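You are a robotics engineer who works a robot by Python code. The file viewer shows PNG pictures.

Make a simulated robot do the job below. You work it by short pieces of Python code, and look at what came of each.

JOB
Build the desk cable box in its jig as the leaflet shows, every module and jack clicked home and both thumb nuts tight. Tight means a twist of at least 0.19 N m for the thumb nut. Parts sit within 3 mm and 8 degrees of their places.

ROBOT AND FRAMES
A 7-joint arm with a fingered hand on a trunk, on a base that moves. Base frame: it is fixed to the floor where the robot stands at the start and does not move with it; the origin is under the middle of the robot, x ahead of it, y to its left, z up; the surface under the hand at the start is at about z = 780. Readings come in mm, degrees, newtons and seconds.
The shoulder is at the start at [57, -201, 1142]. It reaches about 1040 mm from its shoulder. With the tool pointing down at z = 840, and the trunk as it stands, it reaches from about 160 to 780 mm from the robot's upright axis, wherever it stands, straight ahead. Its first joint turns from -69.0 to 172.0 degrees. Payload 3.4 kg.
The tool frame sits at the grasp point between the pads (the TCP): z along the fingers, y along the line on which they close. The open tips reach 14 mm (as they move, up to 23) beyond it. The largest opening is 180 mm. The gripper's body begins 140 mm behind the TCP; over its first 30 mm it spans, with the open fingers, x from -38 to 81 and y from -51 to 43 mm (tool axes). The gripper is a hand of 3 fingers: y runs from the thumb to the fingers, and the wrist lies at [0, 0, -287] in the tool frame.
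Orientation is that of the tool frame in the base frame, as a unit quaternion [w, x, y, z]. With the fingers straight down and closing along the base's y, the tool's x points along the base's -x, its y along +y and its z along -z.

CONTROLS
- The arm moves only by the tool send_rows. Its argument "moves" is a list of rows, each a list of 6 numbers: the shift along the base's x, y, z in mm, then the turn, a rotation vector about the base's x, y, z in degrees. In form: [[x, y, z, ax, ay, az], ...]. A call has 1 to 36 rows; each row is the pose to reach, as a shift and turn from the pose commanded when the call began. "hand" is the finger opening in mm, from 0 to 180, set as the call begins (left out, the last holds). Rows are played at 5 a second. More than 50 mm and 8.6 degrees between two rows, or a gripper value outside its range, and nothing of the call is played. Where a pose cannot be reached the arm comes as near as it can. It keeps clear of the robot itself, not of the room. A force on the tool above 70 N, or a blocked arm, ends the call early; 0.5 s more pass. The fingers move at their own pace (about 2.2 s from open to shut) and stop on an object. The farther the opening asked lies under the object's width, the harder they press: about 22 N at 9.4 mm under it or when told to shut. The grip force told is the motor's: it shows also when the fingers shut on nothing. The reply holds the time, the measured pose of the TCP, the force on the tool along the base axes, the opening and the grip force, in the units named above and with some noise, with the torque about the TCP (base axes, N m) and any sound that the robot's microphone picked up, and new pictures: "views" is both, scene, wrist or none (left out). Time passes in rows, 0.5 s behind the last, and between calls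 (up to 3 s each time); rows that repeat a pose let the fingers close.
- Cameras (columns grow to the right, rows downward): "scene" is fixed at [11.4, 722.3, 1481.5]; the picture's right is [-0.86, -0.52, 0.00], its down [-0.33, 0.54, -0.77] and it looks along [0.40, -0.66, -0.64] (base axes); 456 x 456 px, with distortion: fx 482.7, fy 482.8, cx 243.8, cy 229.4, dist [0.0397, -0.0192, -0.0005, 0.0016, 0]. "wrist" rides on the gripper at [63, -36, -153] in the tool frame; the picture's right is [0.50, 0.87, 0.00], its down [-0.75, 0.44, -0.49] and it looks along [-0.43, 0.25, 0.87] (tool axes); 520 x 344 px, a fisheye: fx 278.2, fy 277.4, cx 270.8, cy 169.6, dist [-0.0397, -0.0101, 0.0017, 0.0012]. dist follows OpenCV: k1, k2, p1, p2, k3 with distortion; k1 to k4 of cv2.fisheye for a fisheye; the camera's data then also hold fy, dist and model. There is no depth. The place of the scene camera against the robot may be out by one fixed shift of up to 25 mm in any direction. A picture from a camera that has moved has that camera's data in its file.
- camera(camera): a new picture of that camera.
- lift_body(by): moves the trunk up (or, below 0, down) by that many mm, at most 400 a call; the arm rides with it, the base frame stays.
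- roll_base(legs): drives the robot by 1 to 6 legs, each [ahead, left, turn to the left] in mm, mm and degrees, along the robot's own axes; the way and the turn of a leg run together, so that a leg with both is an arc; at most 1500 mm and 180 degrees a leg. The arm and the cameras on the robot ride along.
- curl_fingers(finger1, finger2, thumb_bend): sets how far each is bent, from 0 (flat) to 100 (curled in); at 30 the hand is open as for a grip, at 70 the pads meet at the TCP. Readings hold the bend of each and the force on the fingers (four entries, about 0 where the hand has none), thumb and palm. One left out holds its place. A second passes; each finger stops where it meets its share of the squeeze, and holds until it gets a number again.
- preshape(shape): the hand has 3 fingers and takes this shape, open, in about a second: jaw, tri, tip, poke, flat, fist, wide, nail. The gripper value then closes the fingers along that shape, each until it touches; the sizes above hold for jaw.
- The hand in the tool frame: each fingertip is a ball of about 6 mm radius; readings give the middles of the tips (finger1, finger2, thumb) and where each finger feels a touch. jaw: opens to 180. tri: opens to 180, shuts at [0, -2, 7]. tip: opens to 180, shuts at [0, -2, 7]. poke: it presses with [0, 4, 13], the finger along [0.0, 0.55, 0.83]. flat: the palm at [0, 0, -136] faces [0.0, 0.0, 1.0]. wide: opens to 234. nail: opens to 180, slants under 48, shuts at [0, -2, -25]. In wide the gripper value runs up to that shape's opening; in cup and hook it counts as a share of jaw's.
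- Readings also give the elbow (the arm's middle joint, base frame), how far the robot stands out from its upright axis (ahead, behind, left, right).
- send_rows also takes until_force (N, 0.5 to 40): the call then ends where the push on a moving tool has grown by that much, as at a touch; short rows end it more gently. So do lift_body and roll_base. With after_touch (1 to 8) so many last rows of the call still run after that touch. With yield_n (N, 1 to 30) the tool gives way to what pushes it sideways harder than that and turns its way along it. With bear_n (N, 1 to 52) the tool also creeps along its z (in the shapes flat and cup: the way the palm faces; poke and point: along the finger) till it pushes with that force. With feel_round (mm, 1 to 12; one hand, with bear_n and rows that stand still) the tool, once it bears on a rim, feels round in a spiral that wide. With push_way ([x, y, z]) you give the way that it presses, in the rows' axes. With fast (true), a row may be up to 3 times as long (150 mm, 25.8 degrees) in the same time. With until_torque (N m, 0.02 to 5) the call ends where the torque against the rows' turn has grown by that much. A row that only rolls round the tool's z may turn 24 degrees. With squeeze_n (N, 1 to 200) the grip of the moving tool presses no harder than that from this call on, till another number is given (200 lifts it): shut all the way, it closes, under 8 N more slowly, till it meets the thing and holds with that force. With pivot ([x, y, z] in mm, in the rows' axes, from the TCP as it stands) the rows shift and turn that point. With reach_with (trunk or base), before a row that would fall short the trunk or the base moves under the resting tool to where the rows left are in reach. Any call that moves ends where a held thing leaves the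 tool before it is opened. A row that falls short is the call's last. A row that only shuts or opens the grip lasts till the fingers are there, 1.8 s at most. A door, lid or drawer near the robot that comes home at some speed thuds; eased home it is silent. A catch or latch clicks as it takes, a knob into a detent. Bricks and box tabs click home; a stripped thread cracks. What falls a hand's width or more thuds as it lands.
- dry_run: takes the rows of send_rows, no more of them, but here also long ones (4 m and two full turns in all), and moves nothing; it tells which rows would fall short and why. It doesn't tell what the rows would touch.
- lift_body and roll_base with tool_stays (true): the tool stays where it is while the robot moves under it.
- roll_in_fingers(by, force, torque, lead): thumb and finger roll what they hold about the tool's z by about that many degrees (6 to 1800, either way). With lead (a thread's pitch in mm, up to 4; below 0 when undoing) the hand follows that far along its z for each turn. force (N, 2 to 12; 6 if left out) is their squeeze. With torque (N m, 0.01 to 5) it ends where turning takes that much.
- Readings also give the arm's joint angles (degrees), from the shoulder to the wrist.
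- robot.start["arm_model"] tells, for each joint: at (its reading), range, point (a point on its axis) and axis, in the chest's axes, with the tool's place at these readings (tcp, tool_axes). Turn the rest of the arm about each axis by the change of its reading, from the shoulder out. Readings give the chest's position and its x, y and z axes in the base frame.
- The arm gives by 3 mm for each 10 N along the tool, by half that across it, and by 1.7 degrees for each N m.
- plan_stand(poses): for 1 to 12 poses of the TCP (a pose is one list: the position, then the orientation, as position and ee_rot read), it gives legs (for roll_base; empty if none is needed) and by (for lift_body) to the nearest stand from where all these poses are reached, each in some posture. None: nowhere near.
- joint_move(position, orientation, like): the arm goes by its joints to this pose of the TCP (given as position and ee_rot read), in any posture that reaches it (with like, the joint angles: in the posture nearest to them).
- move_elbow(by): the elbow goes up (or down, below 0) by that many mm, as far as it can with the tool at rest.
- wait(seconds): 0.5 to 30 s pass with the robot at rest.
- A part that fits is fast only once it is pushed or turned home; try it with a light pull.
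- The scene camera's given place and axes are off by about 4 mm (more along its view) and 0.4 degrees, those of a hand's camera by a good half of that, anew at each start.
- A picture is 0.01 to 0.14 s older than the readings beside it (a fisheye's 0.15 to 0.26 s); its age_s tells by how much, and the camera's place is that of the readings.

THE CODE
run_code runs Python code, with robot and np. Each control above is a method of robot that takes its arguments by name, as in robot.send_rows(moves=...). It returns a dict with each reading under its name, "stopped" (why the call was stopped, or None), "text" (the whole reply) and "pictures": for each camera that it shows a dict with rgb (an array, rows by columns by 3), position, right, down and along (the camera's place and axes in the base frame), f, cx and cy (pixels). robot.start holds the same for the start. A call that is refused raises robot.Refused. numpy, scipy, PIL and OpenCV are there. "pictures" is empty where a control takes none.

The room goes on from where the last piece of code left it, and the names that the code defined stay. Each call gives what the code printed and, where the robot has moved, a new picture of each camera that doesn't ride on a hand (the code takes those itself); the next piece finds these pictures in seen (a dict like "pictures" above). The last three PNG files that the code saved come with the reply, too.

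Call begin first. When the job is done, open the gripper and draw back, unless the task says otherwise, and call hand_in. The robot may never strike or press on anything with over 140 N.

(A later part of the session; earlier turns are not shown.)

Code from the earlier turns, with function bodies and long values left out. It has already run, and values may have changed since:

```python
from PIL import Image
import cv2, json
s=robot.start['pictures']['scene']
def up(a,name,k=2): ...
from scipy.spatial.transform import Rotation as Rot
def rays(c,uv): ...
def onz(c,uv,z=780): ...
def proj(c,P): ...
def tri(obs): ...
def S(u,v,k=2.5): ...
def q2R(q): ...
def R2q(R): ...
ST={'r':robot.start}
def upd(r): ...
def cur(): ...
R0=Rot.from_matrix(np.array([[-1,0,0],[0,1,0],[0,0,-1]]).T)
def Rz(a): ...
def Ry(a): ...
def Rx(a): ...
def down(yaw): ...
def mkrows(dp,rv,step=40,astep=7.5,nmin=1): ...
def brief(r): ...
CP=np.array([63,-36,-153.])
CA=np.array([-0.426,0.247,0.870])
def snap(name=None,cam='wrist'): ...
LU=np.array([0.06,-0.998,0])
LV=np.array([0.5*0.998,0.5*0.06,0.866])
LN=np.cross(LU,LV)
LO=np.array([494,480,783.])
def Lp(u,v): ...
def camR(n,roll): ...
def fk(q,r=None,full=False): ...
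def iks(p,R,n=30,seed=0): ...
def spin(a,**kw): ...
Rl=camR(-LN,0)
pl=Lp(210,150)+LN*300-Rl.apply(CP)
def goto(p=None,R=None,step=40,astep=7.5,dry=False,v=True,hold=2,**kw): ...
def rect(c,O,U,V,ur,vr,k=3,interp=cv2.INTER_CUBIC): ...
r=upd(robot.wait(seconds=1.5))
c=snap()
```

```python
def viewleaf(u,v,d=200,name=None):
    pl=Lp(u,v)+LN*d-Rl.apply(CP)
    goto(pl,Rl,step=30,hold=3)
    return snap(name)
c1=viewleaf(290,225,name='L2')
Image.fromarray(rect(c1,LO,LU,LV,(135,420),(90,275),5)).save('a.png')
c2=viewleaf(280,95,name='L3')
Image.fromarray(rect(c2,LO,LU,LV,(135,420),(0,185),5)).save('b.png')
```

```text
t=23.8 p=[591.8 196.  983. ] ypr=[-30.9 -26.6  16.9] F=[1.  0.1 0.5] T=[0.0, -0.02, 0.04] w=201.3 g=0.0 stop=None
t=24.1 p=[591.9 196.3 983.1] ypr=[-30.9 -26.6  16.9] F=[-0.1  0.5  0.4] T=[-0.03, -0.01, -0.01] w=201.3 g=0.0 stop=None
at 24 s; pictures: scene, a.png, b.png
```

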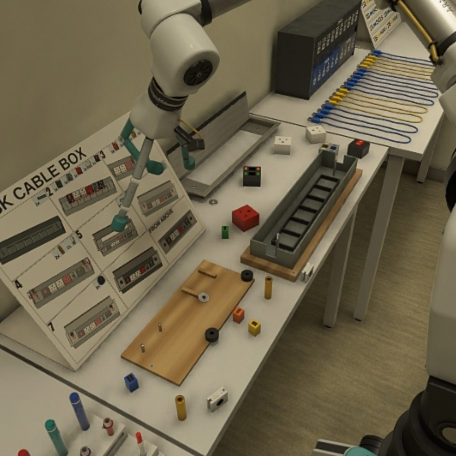

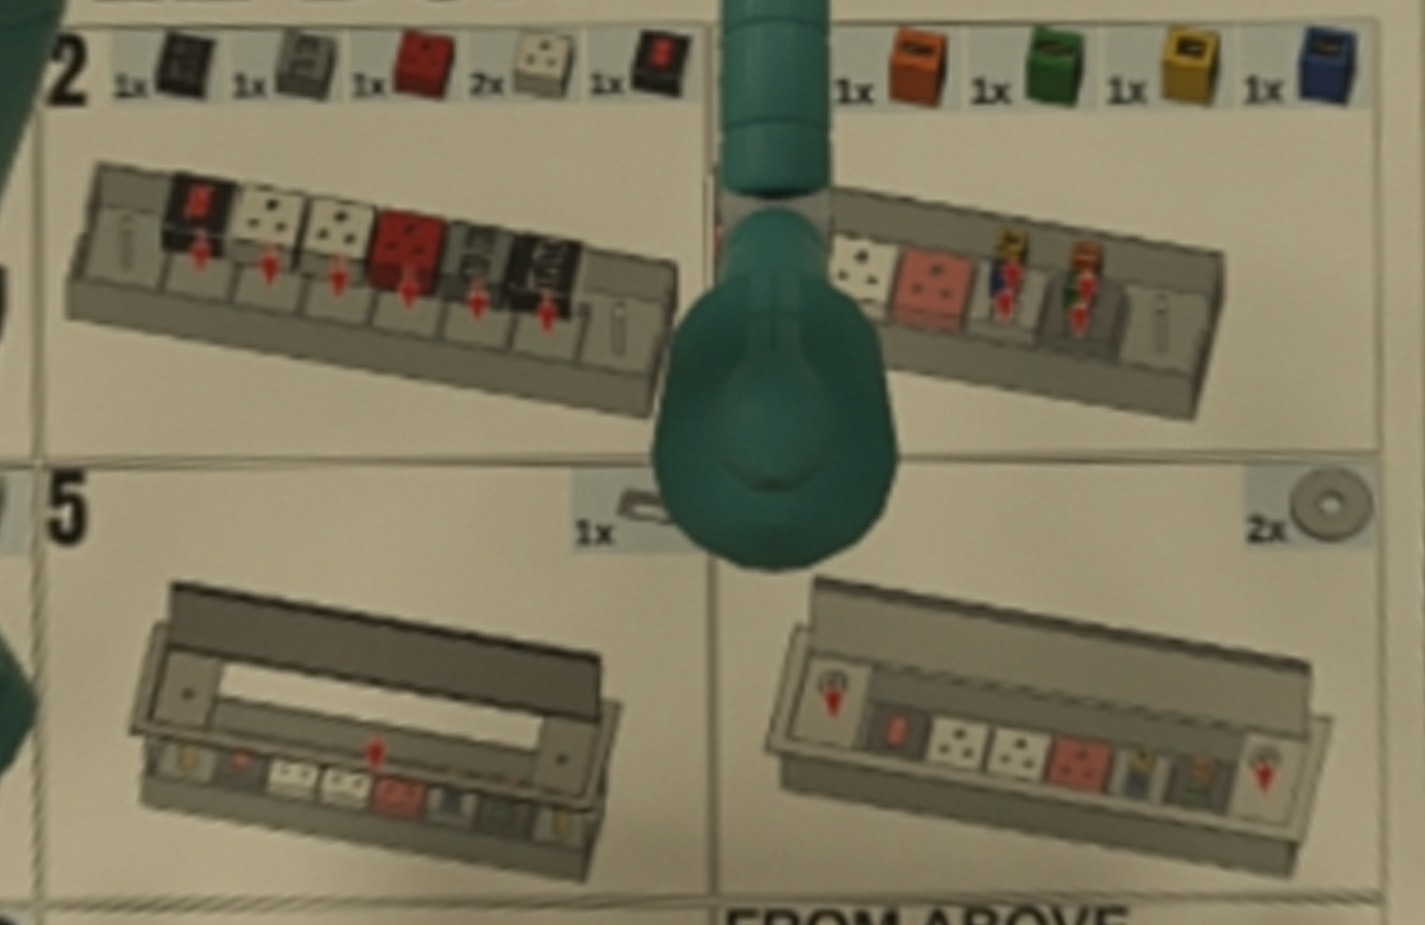

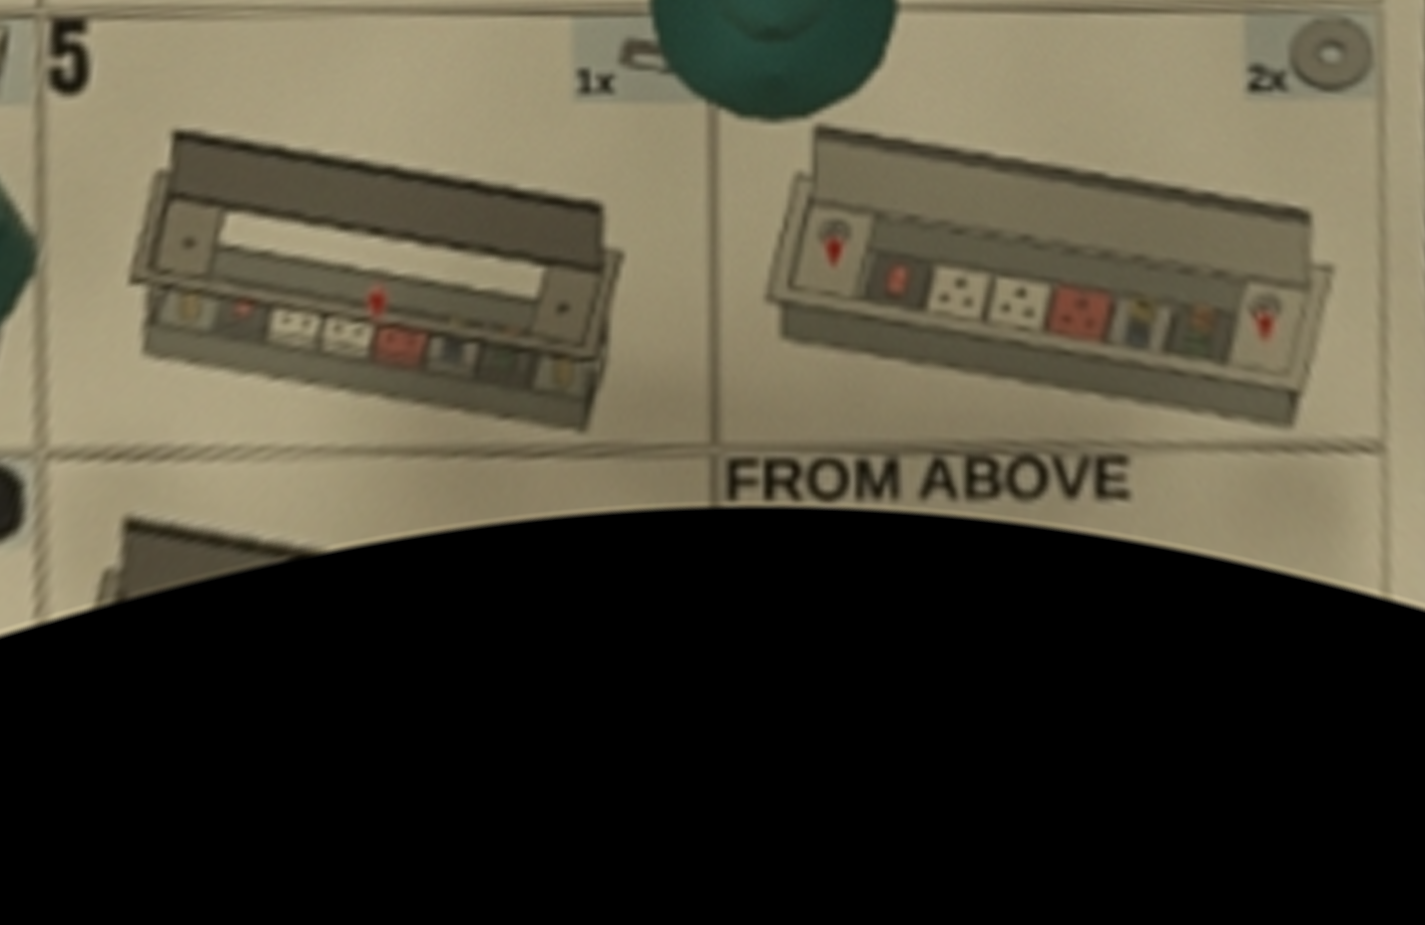

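```python
print(ST['r']['text'])
pl=Lp(280,95)+LN*200-Rl.apply(CP); print(pl)
goto(pl,Rl,dry=True)
```

```text
time_s: 24.1
position: [591.9, 196.3, 983.1]
ee_rot: [0.257, 0.224, 0.937, 0.077]
force: [-0.1, 0.5, 0.4]
torque: [-0.03, -0.01, -0.01]
gripper_width: 201.3
grasp_force: 0.0
shape: fingers
bend: [10.0, 100.0, 7.0]
finger forces: [0.1, 0.0, 0.0, 0.0, 0.0, 0.0]
fingertips: [[108.0, 61.9, -6.1], [37.7, -21.8, -70.0], [-0.2, -124.9, -7.0]]
joint angles: [131.9, 29.1, -120.9, 100.1, -91.0, 59.7, -172.3]
elbow: [287.5, -115.3, 1340.3]
out of reach, approached as far as the arm can: row 1 (row 1: joint 7 at its end (1 is at the shoulder); short by 26.0 mm and 1.0 degrees)
joints allow a turn about the tool's z of: [340.0, 0.0]
trunk travel left (down, up): [-261.0, 281.0]
robot x, y, heading: [-59.0, 249.0, 0.3]
stands out: [661.0, 279.0, 262.0, 451.0]
chest position: [-23.8, 246.8, 1153.3]
chest axes: [[0.9932, 0.0062, -0.1164], [-0.0058, 1.0, 0.0035], [0.1164, -0.0028, 0.9932]]
[525.3 201.  870.2]
every row is in reach
fingertips at the last pose, as now bent (base frame): [[463.0, 304.0, 844.0], [452.0, 196.0, 908.0], [475.0, 88.0, 844.0]]
at 24 s; pictures: scene
```

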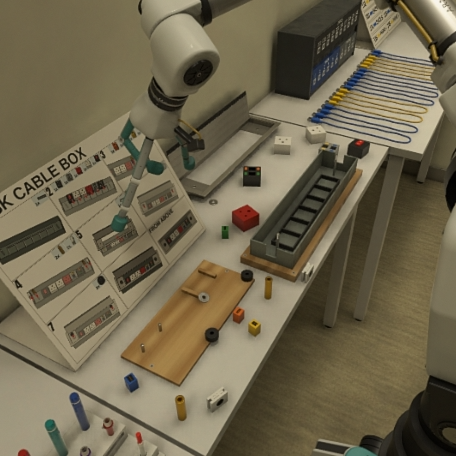

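```python
KNOWN=('time_s','position','ee_rot','force','torque','gripper_width','grasp_force','shape','bend','finger forces','fingertips','joint angles','elbow','trunk travel','robot x, y','stands out','chest position','chest axes')
def extra(r): return ' | '.join(l for l in r['text'].split('\n') if not l.startswith(KNOWN))
def brief(r):
    p=np.array(r['position']);R=q2R(r['ee_rot'])
    e=(R*R0.inv()).as_euler('ZYX',degrees=True)
    return f"t={r['time_s']} p={p} ypr={e} F={np.array(r['force'])} T={r['torque']} w={r['gripper_width']} g={r['grasp_force']} j7={r['joint angles'][6]} "+(f"stop={r['stopped']} " if r['stopped'] else '')+extra(r)
Rl=camR(-LN,15)
goto(cur()[0]+LN*15,Rl)
c2=viewleaf(290,105,name='L3')
Image.fromarray(rect(c2,LO,LU,LV,(135,420),(0,140),5)).save('a.png')
up(c2['rgb'],'b.png',2)
```

```text
t=25.5 p=[577.8 196.7 989.5] ypr=[-42.1 -18.   27.4] F=[ 0.2  0.4 -0.3] T=[0.03, 0.02, 0.0] w=201.3 g=0.0 j7=-163.5 mean force: [-0.21, 0.11, 0.05] | joints allow a turn about the tool's z of: [330.0, 0.0]
t=27.0 p=[531.2 192.7 878.7] ypr=[-42.1 -17.9  26.9] F=[ 0.1 -0.2 -0.7] T=[0.01, 0.0, 0.0] w=201.3 g=0.1 j7=-145.8 mean force: [0.11, 0.08, -0.07] | joints allow a turn about the tool's z of: [360.0, -30.0]
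at 27 s; pictures: scene, a.png, b.png
```

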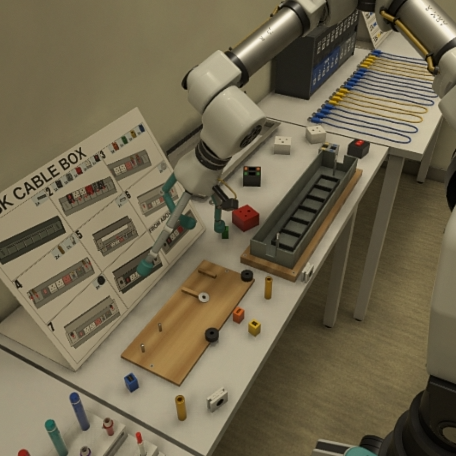

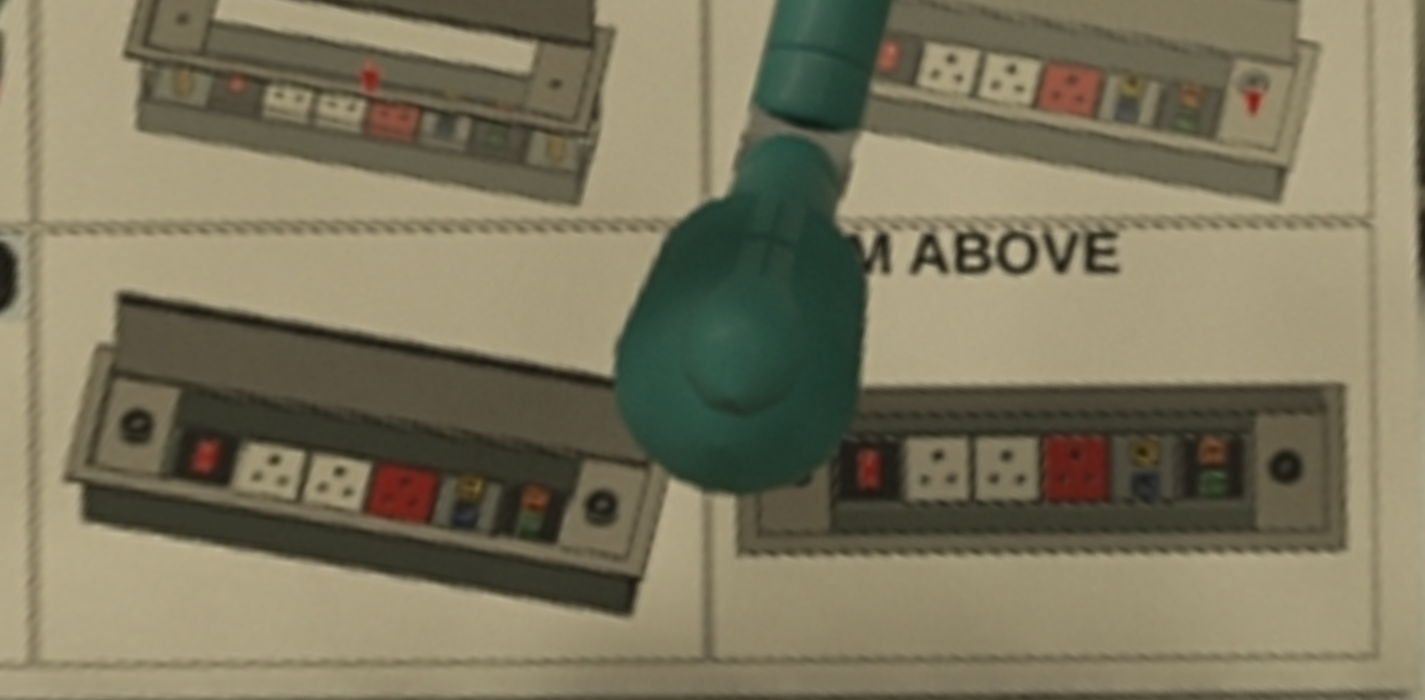

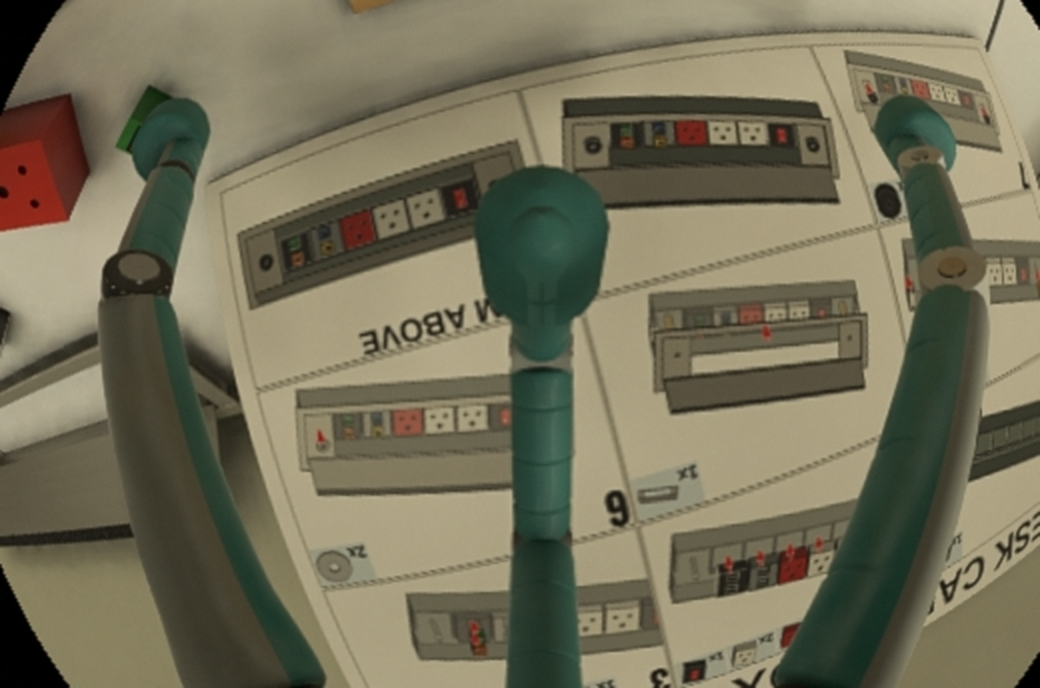

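```python
def stack(cs,O,U,V,ur,vr,k=8,sharp=1.2,sig=None,mask=None):
    ims=[rect(c,O,U,V,ur,vr,k).astype(np.float32) for c in cs]
    g0=cv2.cvtColor(ims[0],cv2.COLOR_RGB2GRAY); out=[ims[0]]
    for im in ims[1:]:
        g=cv2.cvtColor(im,cv2.COLOR_RGB2GRAY)
        try:
            (dx,dy),_=cv2.phaseCorrelate(cv2.GaussianBlur(g0,(0,0),2),cv2.GaussianBlur(g,(0,0),2),cv2.createHanningWindow(g.shape[::-1],cv2.CV_32F))
            if np.hypot(dx,dy)>4*k: dx=dy=0
            M=np.array([[1,0,dx],[0,1,dy]],np.float32)
            _,M=cv2.findTransformECC(g0,g,M,cv2.MOTION_AFFINE,(3,60,1e-5),None,5)
            im=cv2.warpAffine(im,M,g.shape[::-1],flags=cv2.INTER_LINEAR+cv2.WARP_INVERSE_MAP,borderMode=cv2.BORDER_REPLICATE)
            out.append(im*ims[0].mean()/im.mean())
        except Exception as e: print('ecc fail')
    m=np.mean(out,0)
    m=m+sharp*(m-cv2.GaussianBlur(m,(0,0),sig or k*0.6))
    m=m*235/np.percentile(m,99.5)
    return np.clip(m,0,255).astype(np.uint8)
goto(cur()[0]+LV*40,v=False)
Rl=camR(-LN,5)
def multi(u,v,d,n=6):
    cs=[viewleaf(u,v,d)]
    rng=np.random.default_rng(1)
    for i in range(n-1):
        goto(Lp(u+rng.uniform(-2,2),v+rng.uniform(-2,2))+LN*d-Rl.apply(CP),Rl,v=False,hold=2); cs.append(snap())
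    return cs
csA=multi(300,125,172)
Image.fromarray(stack(csA,LO,LU,LV,(315,410),(22,72),14)).save('a.png')
up(csA[0]['rgb'],'b.png',2)
```

```text
t=28.9 p=[566.9 184.9 883.3] ypr=[-34.7 -23.5  20.4] F=[ 0.  -0.6 -0.7] T=[-0.03, 0.04, -0.03] w=201.2 g=0.1 j7=-158.3 mean force: [0.45, -0.21, -0.61] | joints allow a turn about the tool's z of: [360.0, -10.0]
at 32 s; pictures: scene, a.png, b.png
```

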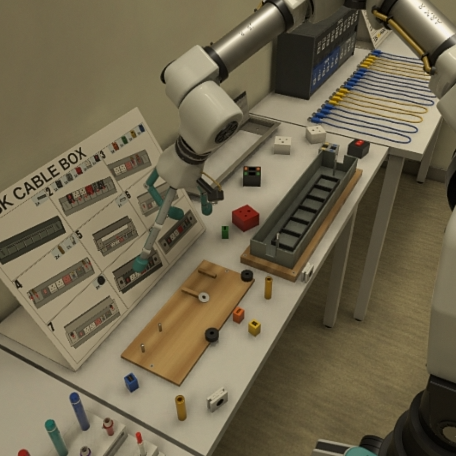

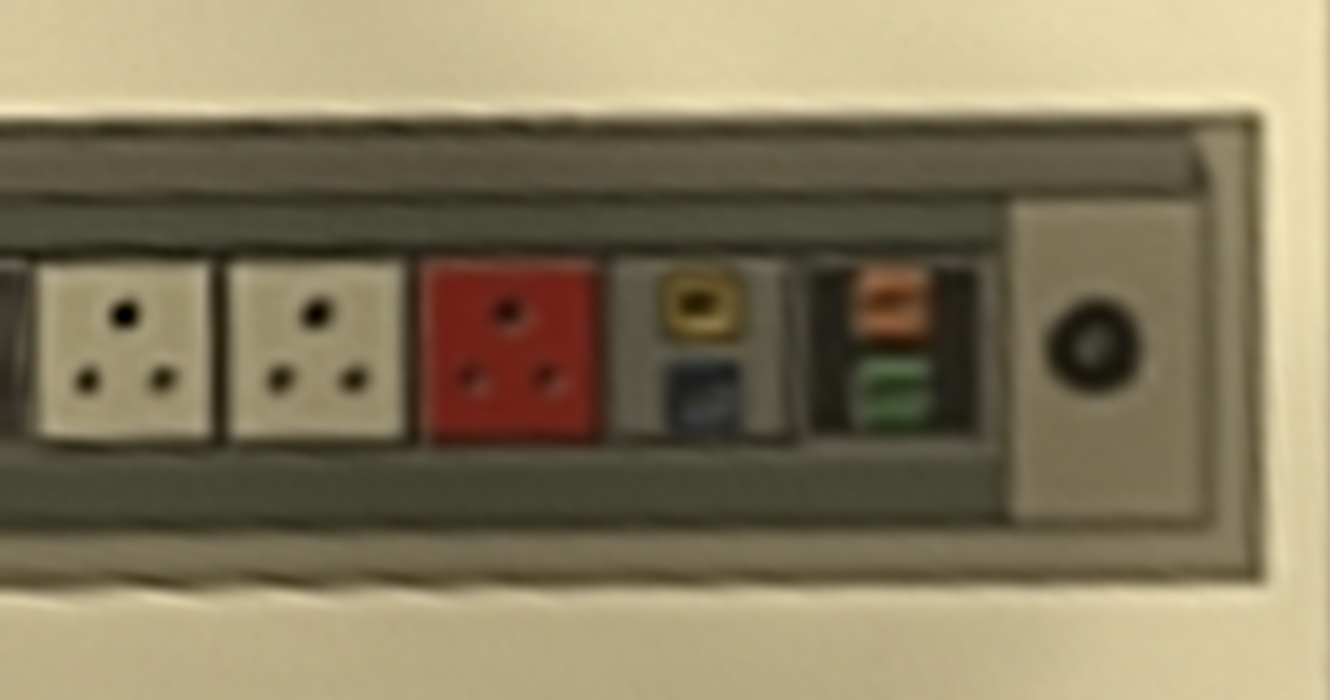

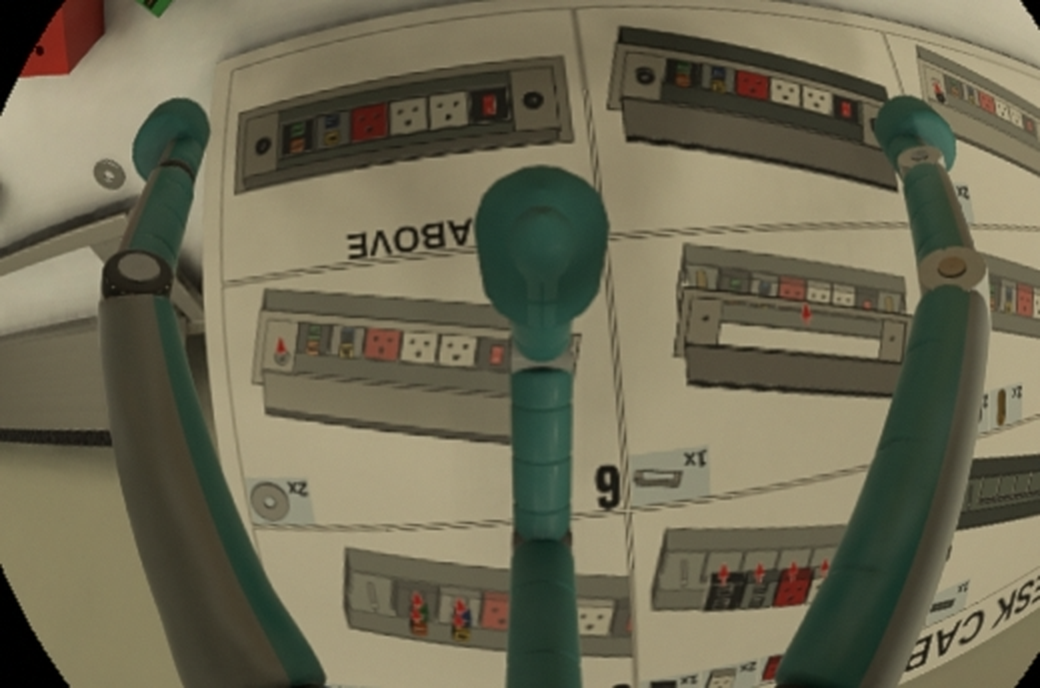

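```python
Image.fromarray(stack(csA,LO,LU,LV,(278,345),(25,68),16)).save('c.png')
goto(cur()[0]+LN*20,v=False)
csB=multi(125,175,175)
Image.fromarray(stack(csB,LO,LU,LV,(5,105),(92,150),13)).save('a.png')
Image.fromarray(rect(csB[0],LO,LU,LV,(0,210),(90,275),6)).save('b.png')
```

```text
t=35.4 p=[574.5 358.7 927.7] ypr=[-34.7 -23.6  20.2] F=[-0.2  0.8 -0.3] T=[-0.02, -0.02, 0.03] w=201.2 g=0.2 j7=-155.1 mean force: [-0.17, 0.51, 0.11] | joints allow a turn about the tool's z of: [330.0, -10.0]
at 39 s; pictures: scene, c.png, a.png, b.png
```

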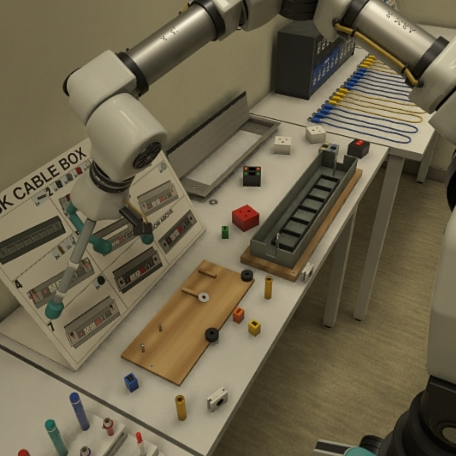

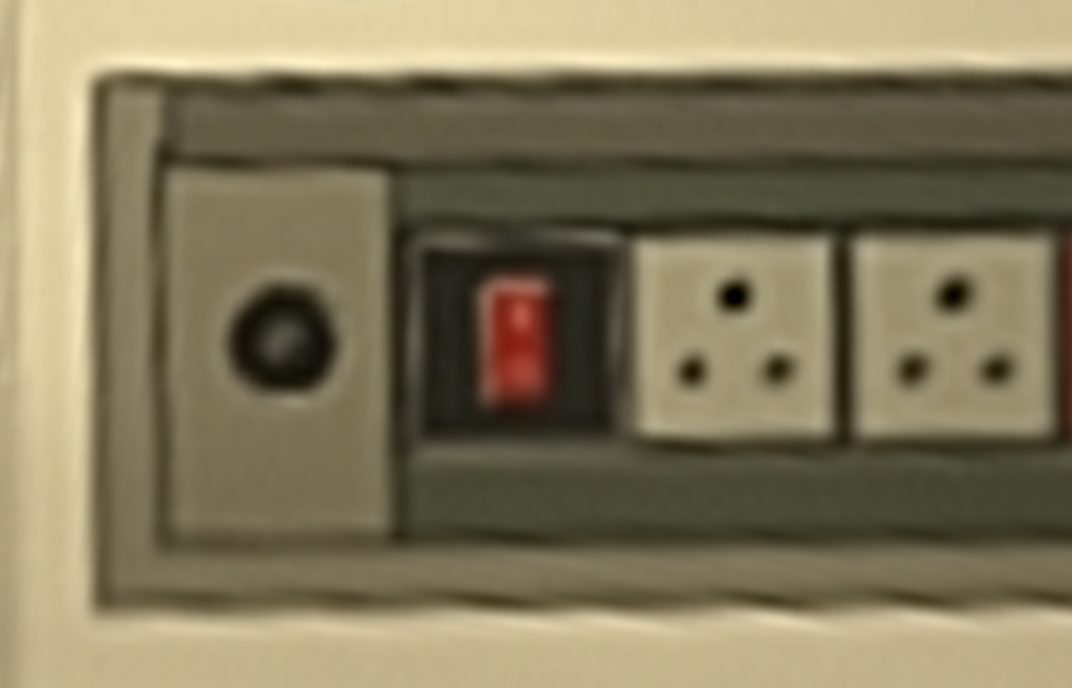

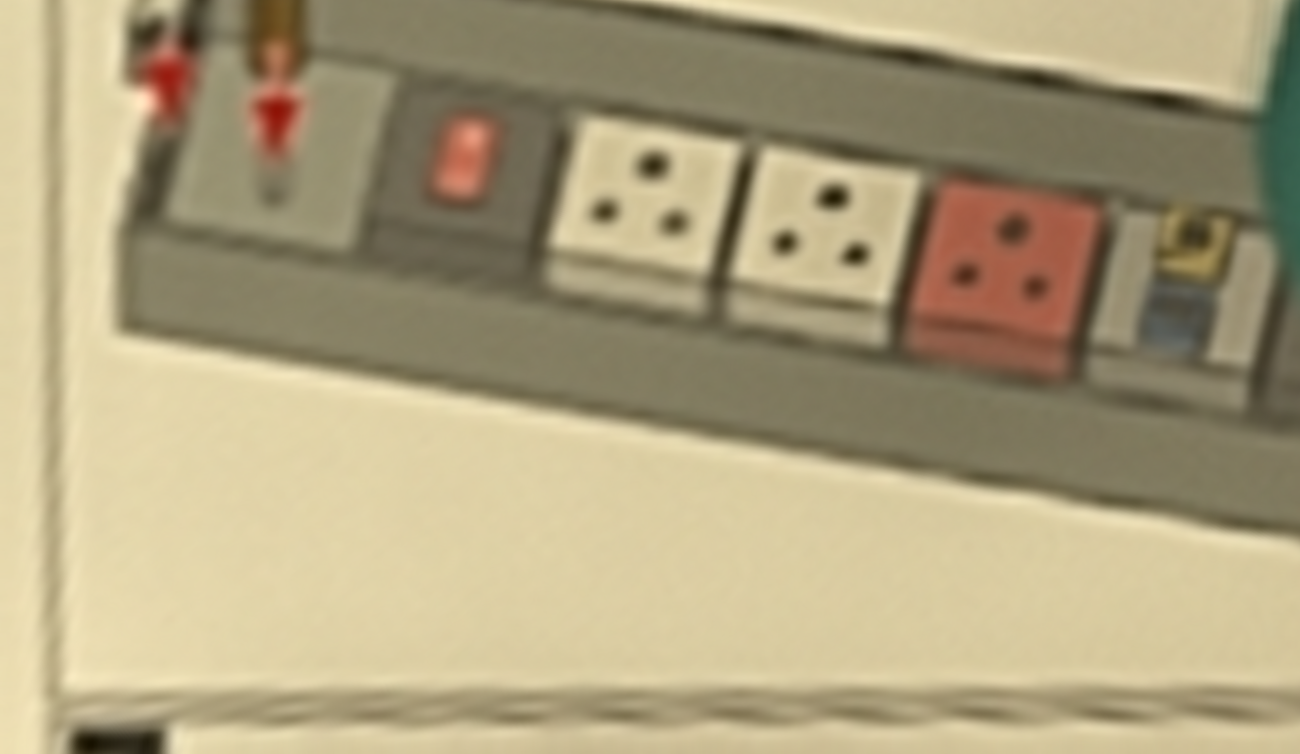

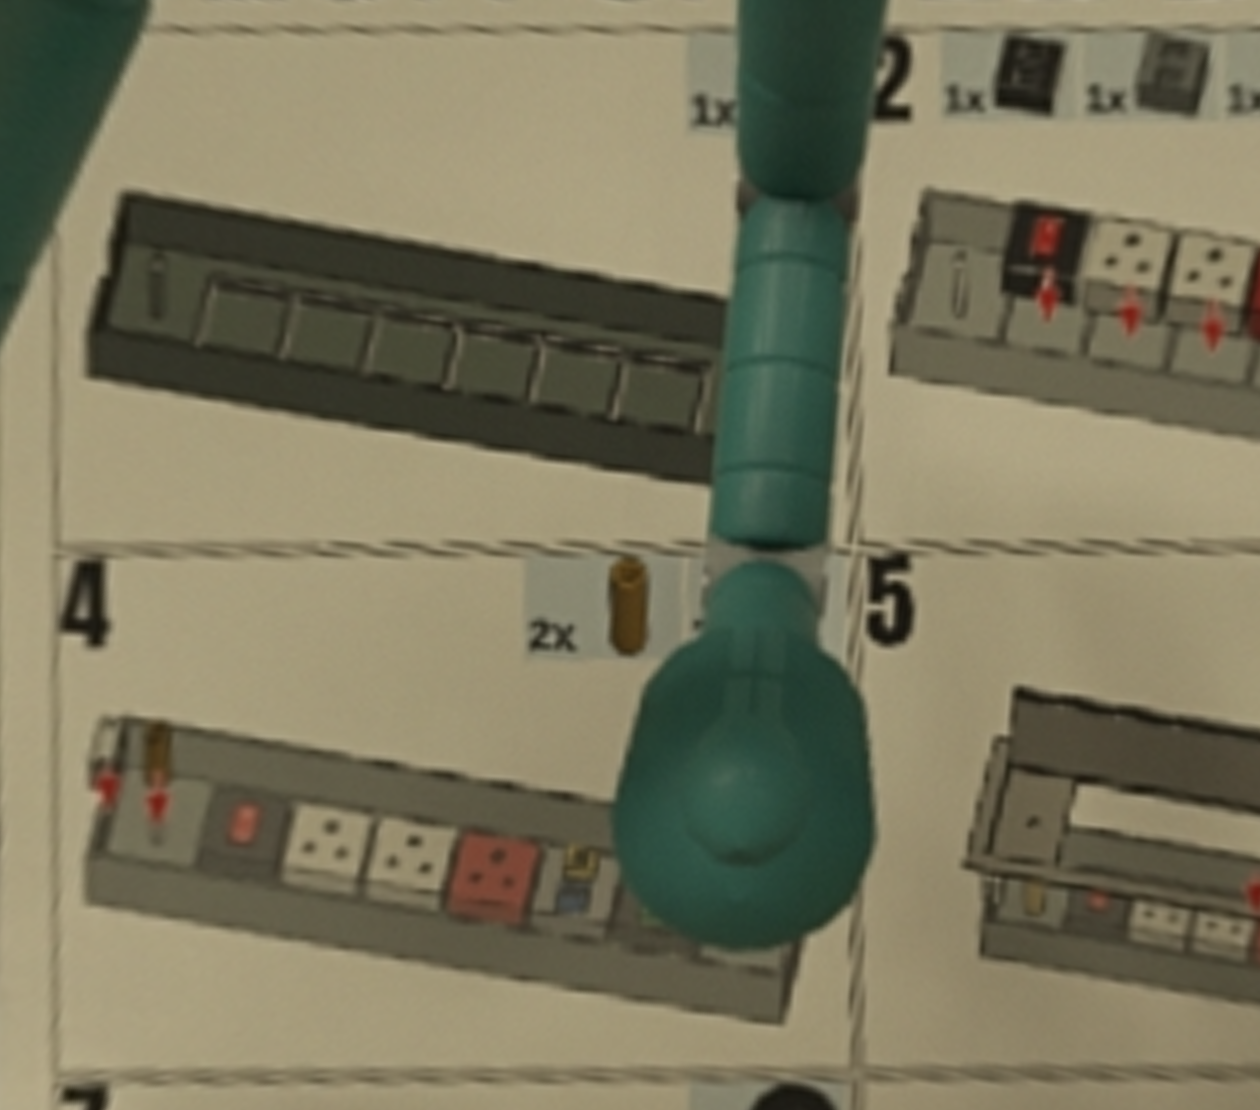

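```python
csC=multi(180,160,172)
Image.fromarray(stack(csC,LO,LU,LV,(70,150),(100,186),12)).save('a.png')
csD=multi(300,215,172)
Image.fromarray(stack(csD,LO,LU,LV,(315,415),(195,275),12)).save('b.png')
Image.fromarray(stack(csB,LO,LU,LV,(5,65),(118,163),18)).save('c.png')
```

```text
t=40.7 p=[575.6 304.2 910.2] ypr=[-34.4 -23.6  20.2] F=[-0.1  0.4  0.8] T=[-0.02, 0.01, -0.04] w=201.2 g=0.1 j7=-155.3 mean force: [-0.08, 0.07, 0.07] | joints allow a turn about the tool's z of: [360.0, -10.0]
t=45.9 p=[611.3 192.9 958.7] ypr=[-34.4 -23.4  20.1] F=[-0.9 -0.1  0.2] T=[0.01, 0.01, 0.02] w=201.2 g=0.1 j7=-172.5 out of reach, approached as far as the arm can: row 5 (row 5: joint 7 at its end (1 is at the shoulder); short by 6.0 mm and 0.0 degrees) | joints allow a turn about the tool's z of: [340.0, 0.0]
at 51 s; pictures: scene, a.png, b.png, c.png
```

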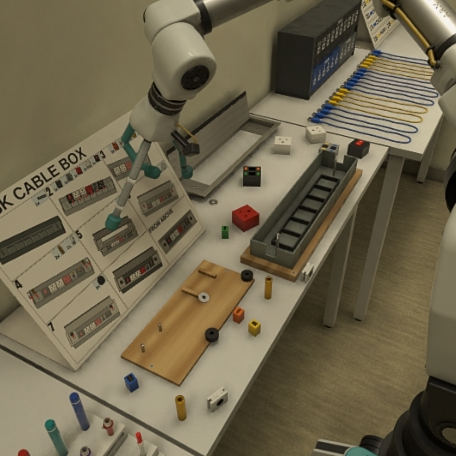

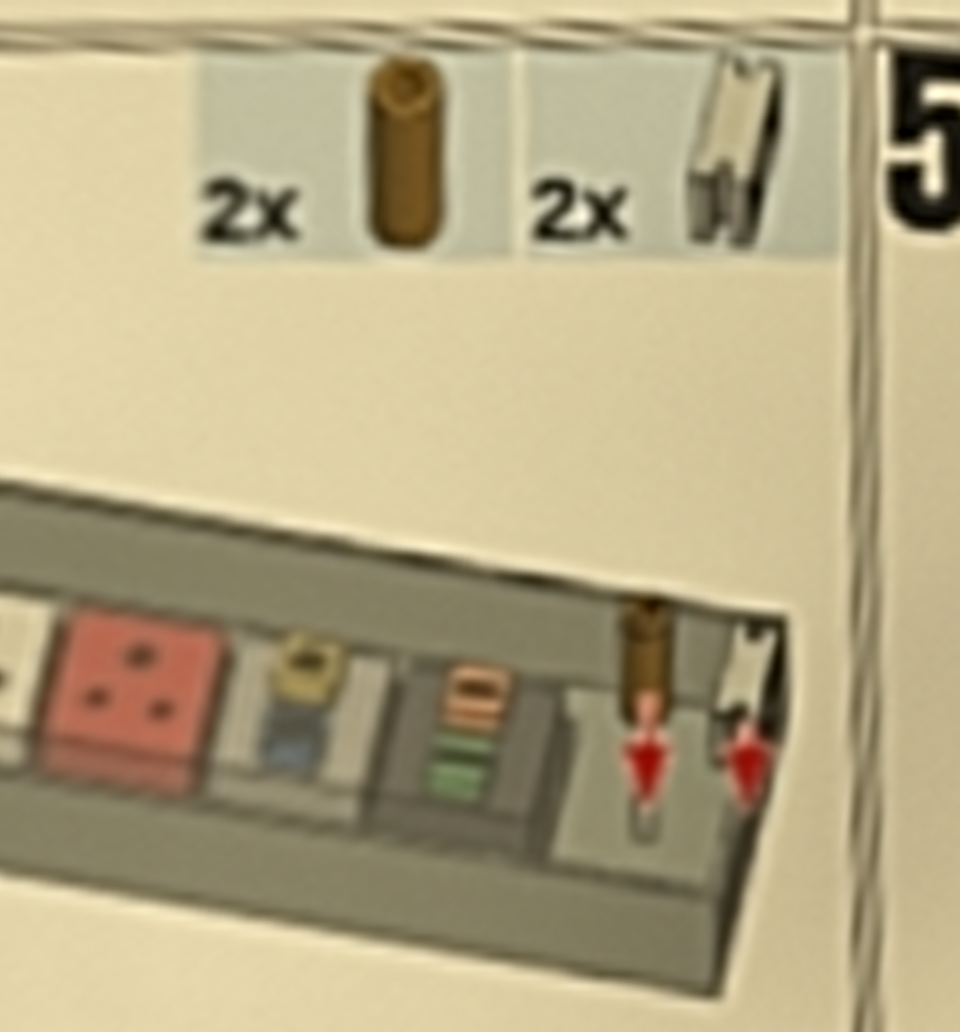

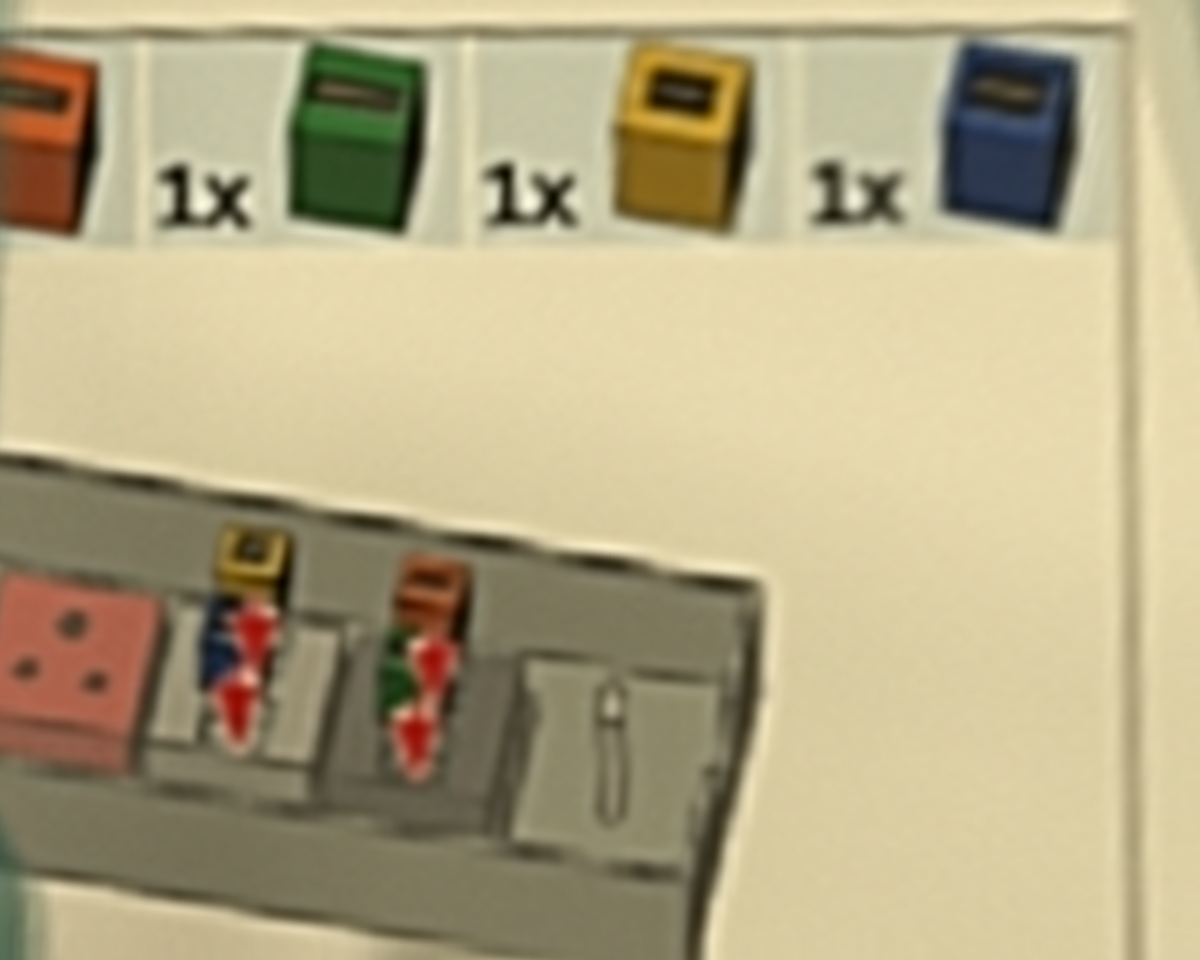

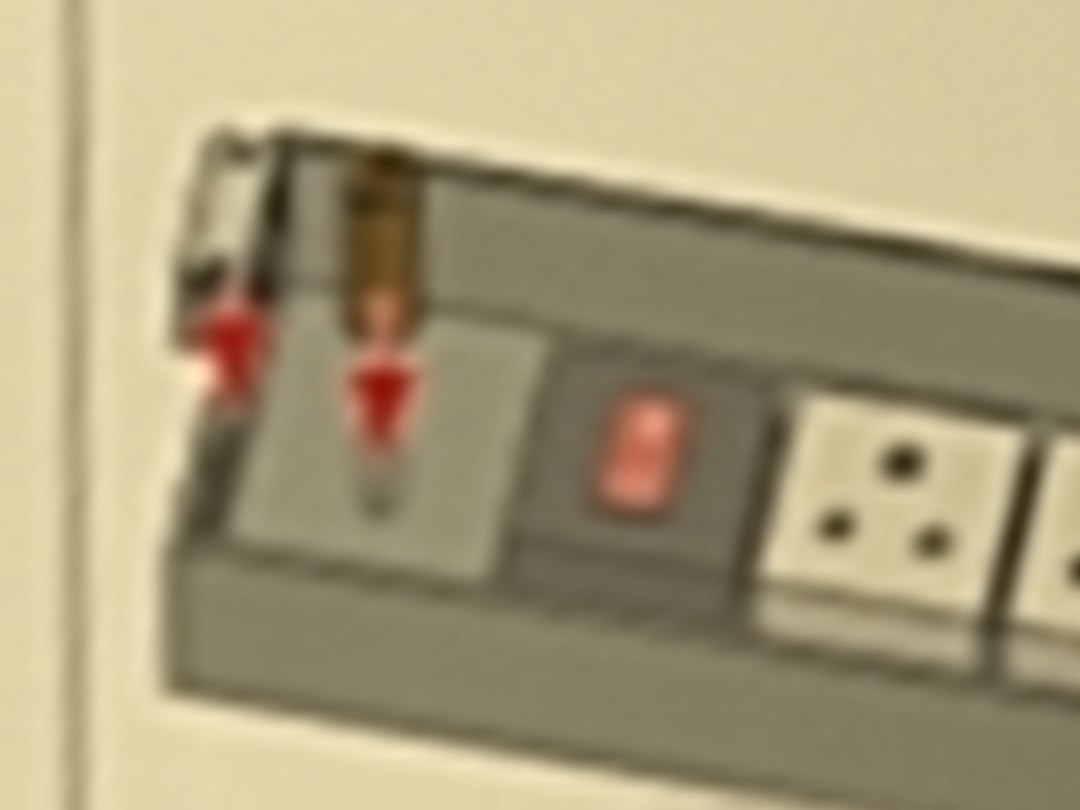

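```python
goto(cur()[0]+LN*120,camR(-LN,15))
goto([400,200,1020],down(-45))
spin(-135)
r=upd(robot.preshape(shape='jaw')); r=upd(robot.wait(seconds=2)); print(r['fingertips'])
def hand(wd,n=3,**kw):
    r=upd(robot.send_rows(moves=[[0,0,0,0,0,0]]*n,hand=wd,**kw)); return r
FT={}
for sh in ('jaw','tip','nail','tri'):
    r=upd(robot.preshape(shape=sh))
    for wd in (120,80,60,45,30,20,10,0):
        r=hand(wd); print(sh,wd,r['gripper_width'],r['fingertips'],r['bend'],r['grasp_force'])
        if wd in (45,20): FT[sh,wd]=snap()['rgb']
Image.fromarray(np.vstack([np.hstack([FT[sh,wd] for wd in (45,20)]) for sh in ('jaw','tip','nail')])).save('a.png')
```

```text
t=52.7 p=[ 505.9  180.4 1020.1] ypr=[-42.1 -18.1  27.2] F=[-0.1  1.  -0.6] T=[0.01, 0.0, 0.02] w=201.2 g=0.1 j7=-158.2 mean force: [-0.39, -0.17, -0.1] | joints allow a turn about the tool's z of: [330.0, -10.0]
t=54.2 p=[ 400.7  199.4 1020.4] ypr=[-45.   -0.1  -0.2] F=[ 0.6 -0.8 -0.3] T=[-0.01, 0.0, 0.02] w=201.2 g=0.0 j7=-162.5 mean force: [-0.35, 0.42, 0.14] | joints allow a turn about the tool's z of: [350.0, -10.0]
t=56.3 p=[ 402.2  200.1 1019. ] ypr=[179.7  -0.1   0.3] F=[-0.6 -0.3 -0.4] T=[0.0, 0.01, -0.01] w=201.2 g=0.0 j7=-31.4 joints allow a turn about the tool's z of: [210.0, -150.0] [142.2, 28.6, -125.7, 105.0, -53.5, 73.8, -31.4]
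[[83.6, 48.0, 6.3], [-82.6, 48.1, 7.0], [-0.2, -96.2, 6.6]]
jaw 120 122.3 [[56.7, 33.1, 8.0], [-57.8, 33.2, 7.8], [-0.1, -67.6, 8.0]] [43.0, 43.0, 43.0] 0.0
jaw 80 79.5 [[40.3, 22.6, 6.9], [-39.4, 22.7, 7.4], [0.5, -45.8, 7.0]] [52.0, 52.0, 52.0] 0.1
jaw 60 59.6 [[31.7, 18.4, 7.7], [-30.9, 17.7, 7.3], [-0.5, -37.0, 6.7]] [57.0, 57.0, 57.0] 0.1
jaw 45 43.6 [[25.0, 14.0, 7.4], [-24.9, 15.2, 6.6], [0.0, -29.1, 8.1]] [60.0, 60.0, 60.0] 0.0
jaw 30 30.5 [[18.6, 11.3, 7.4], [-18.1, 9.8, 6.1], [0.5, -21.3, 6.6]] [63.0, 64.0, 63.0] 0.0
jaw 20 20.1 [[13.4, 8.1, 6.8], [-14.6, 8.0, 6.8], [0.1, -16.3, 7.1]] [66.0, 66.0, 65.0] 0.0
jaw 10 11.6 [[9.6, 5.4, 6.7], [-10.8, 5.6, 7.2], [0.0, -10.6, 7.8]] [68.0, 68.0, 67.0] 0.1
jaw 0 0.3 [[4.0, 3.3, 6.0], [-4.4, 1.9, 6.7], [0.8, -3.2, 6.1]] [71.0, 71.0, 71.0] 21.8
tip 120 121.4 [[58.2, 32.6, 7.9], [-58.1, 33.1, 7.5], [-0.2, -66.2, 6.5]] [43.0, 43.0, 43.0] 0.1
tip 80 79.2 [[39.1, 23.2, 8.2], [-40.1, 23.8, 8.3], [0.1, -44.9, 6.8]] [53.0, 52.0, 52.0] 0.1
tip 60 59.6 [[31.2, 18.4, 7.9], [-30.8, 18.1, 7.9], [-0.1, -36.0, 7.4]] [57.0, 57.0, 56.0] 0.0
tip 45 44.3 [[25.4, 13.9, 6.6], [-23.7, 14.9, 7.3], [0.2, -29.1, 7.2]] [60.0, 60.0, 60.0] 0.1
tip 30 29.7 [[18.0, 9.8, 7.0], [-17.6, 9.7, 6.9], [0.1, -21.0, 7.5]] [63.0, 64.0, 63.0] 0.0
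tip 20 20.8 [[13.7, 8.4, 7.1], [-14.0, 8.1, 6.5], [0.2, -16.2, 7.1]] [66.0, 66.0, 65.0] 0.0
tip 10 10.4 [[10.2, 6.5, 7.0], [-9.5, 6.4, 7.1], [-0.3, -11.8, 7.7]] [68.0, 68.0, 68.0] 0.1
tip 0 0.2 [[4.0, 2.6, 6.3], [-2.7, 2.6, 6.3], [-0.1, -2.9, 6.1]] [70.0, 71.0, 71.0] 21.7
nail 120 120.8 [[57.6, 32.9, 7.1], [-56.7, 33.3, 8.0], [-0.3, -67.1, 6.4]] [43.0, 44.0, 43.0] 0.1
nail 80 79.8 [[40.5, 23.5, 6.3], [-40.2, 23.0, 6.9], [-0.5, -46.9, 6.4]] [53.0, 52.0, 52.0] 0.0
nail 60 60.2 [[31.5, 18.5, -8.6], [-31.4, 17.7, -8.7], [-0.2, -35.8, -9.5]] [58.0, 58.0, 48.0] 0.0
nail 45 44.2 [[24.3, 14.4, -24.6], [-25.2, 15.0, -24.8], [0.5, -28.8, -25.0]] [65.0, 64.0, 48.0] 0.1
nail 30 29.8 [[18.7, 10.1, -25.1], [-17.7, 10.8, -24.7], [0.0, -21.0, -24.1]] [69.0, 69.0, 48.0] 0.0
nail 20 19.9 [[13.9, 7.8, -25.0], [-14.3, 7.8, -25.3], [0.6, -16.2, -25.5]] [71.0, 71.0, 48.0] 0.0
nail 10 10.2 [[9.8, 4.9, -25.2], [-9.4, 5.0, -24.6], [0.0, -11.4, -25.1]] [73.0, 73.0, 48.0] 0.1
nail 0 0.1 [[3.6, 2.9, -25.7], [-3.9, 3.3, -26.2], [0.1, -2.7, -26.2]] [75.0, 75.0, 50.0] 22.1
tri 120 121.1 [[57.1, 33.2, 8.4], [-56.5, 32.8, 8.6], [0.1, -66.6, 6.7]] [43.0, 43.0, 43.0] 0.0
tri 80 80.4 [[41.0, 23.4, 6.5], [-41.0, 23.0, 7.4], [0.1, -45.6, 6.3]] [52.0, 52.0, 52.0] 0.1
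tri 60 60.3 [[31.5, 17.6, 7.3], [-31.2, 18.3, 6.4], [-0.5, -36.1, 7.3]] [57.0, 57.0, 56.0] 0.1
tri 45 44.6 [[25.2, 13.9, 7.3], [-24.9, 14.3, 6.8], [-0.2, -29.0, 7.1]] [60.0, 60.0, 60.0] 0.3
tri 30 31.5 [[18.2, 10.8, 6.4], [-18.0, 11.5, 7.0], [0.1, -22.3, 7.0]] [63.0, 63.0, 63.0] 0.0
tri 20 20.7 [[13.3, 7.5, 7.2], [-13.9, 8.5, 7.0], [-0.8, -16.6, 6.8]] [66.0, 66.0, 65.0] 0.1
tri 10 9.5 [[10.6, 6.0, 6.9], [-10.3, 6.4, 6.6], [-0.4, -10.8, 7.2]] [68.0, 68.0, 68.0] 0.1
tri 0 0.1 [[3.8, 4.3, 8.2], [-3.8, 3.2, 7.5], [-0.5, -1.9, 6.1]] [70.0, 70.0, 71.0] 21.5
at 106 s; pictures: scene, a.png
```

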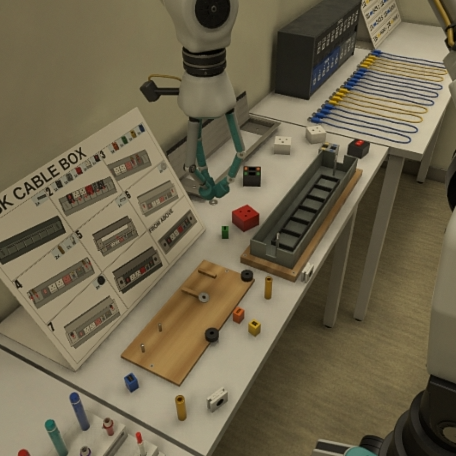

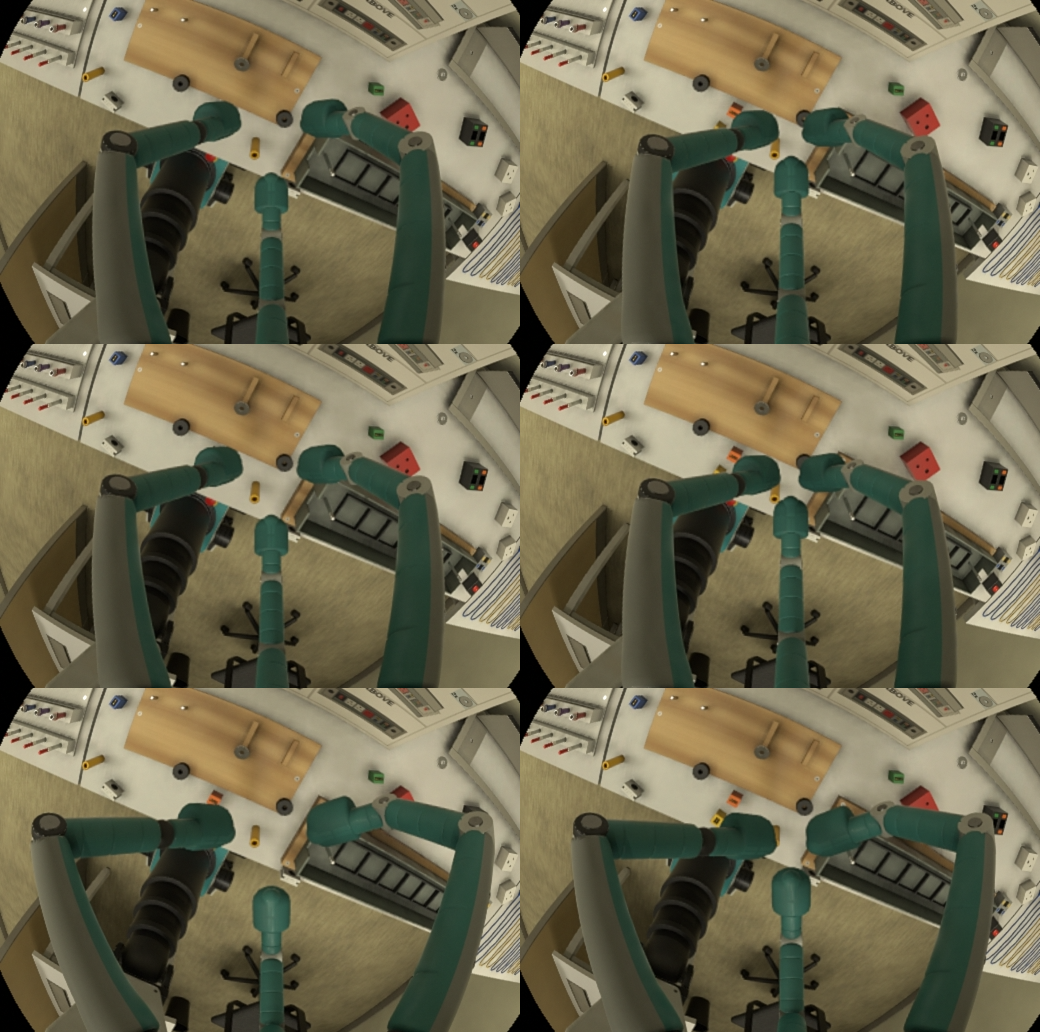

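```python
r=upd(robot.preshape(shape='jaw')); hand(45)
SC=dict(s)
zt=SC['down']; xt=SC['along']
for sg in (1,-1):
    Rs=Rot.from_matrix(np.stack([sg*xt,np.cross(zt,sg*xt),zt],1))
    ps=SC['position']+np.array([-9,23,0])+xt*340+zt*70
    print(ps,(Rs*cur()[1].inv()).as_rotvec(degrees=True)); goto(ps,Rs,dry=True)
```

```text
[ 115.2  558.5 1211.5] [ 20.7  35.5 -56.3]
every row is in reach
fingertips at the last pose, as now bent (base frame): [[110.0, 538.0, 1192.0], [91.0, 569.0, 1222.0], [137.0, 576.0, 1207.0]]
[ 115.2  558.5 1211.5] [ 41.6 -23.1 116. ]
every row is in reach
fingertips at the last pose, as now bent (base frame): [[115.0, 584.0, 1222.0], [134.0, 552.0, 1192.0], [88.0, 546.0, 1207.0]]
at 110 s; pictures: scene
```

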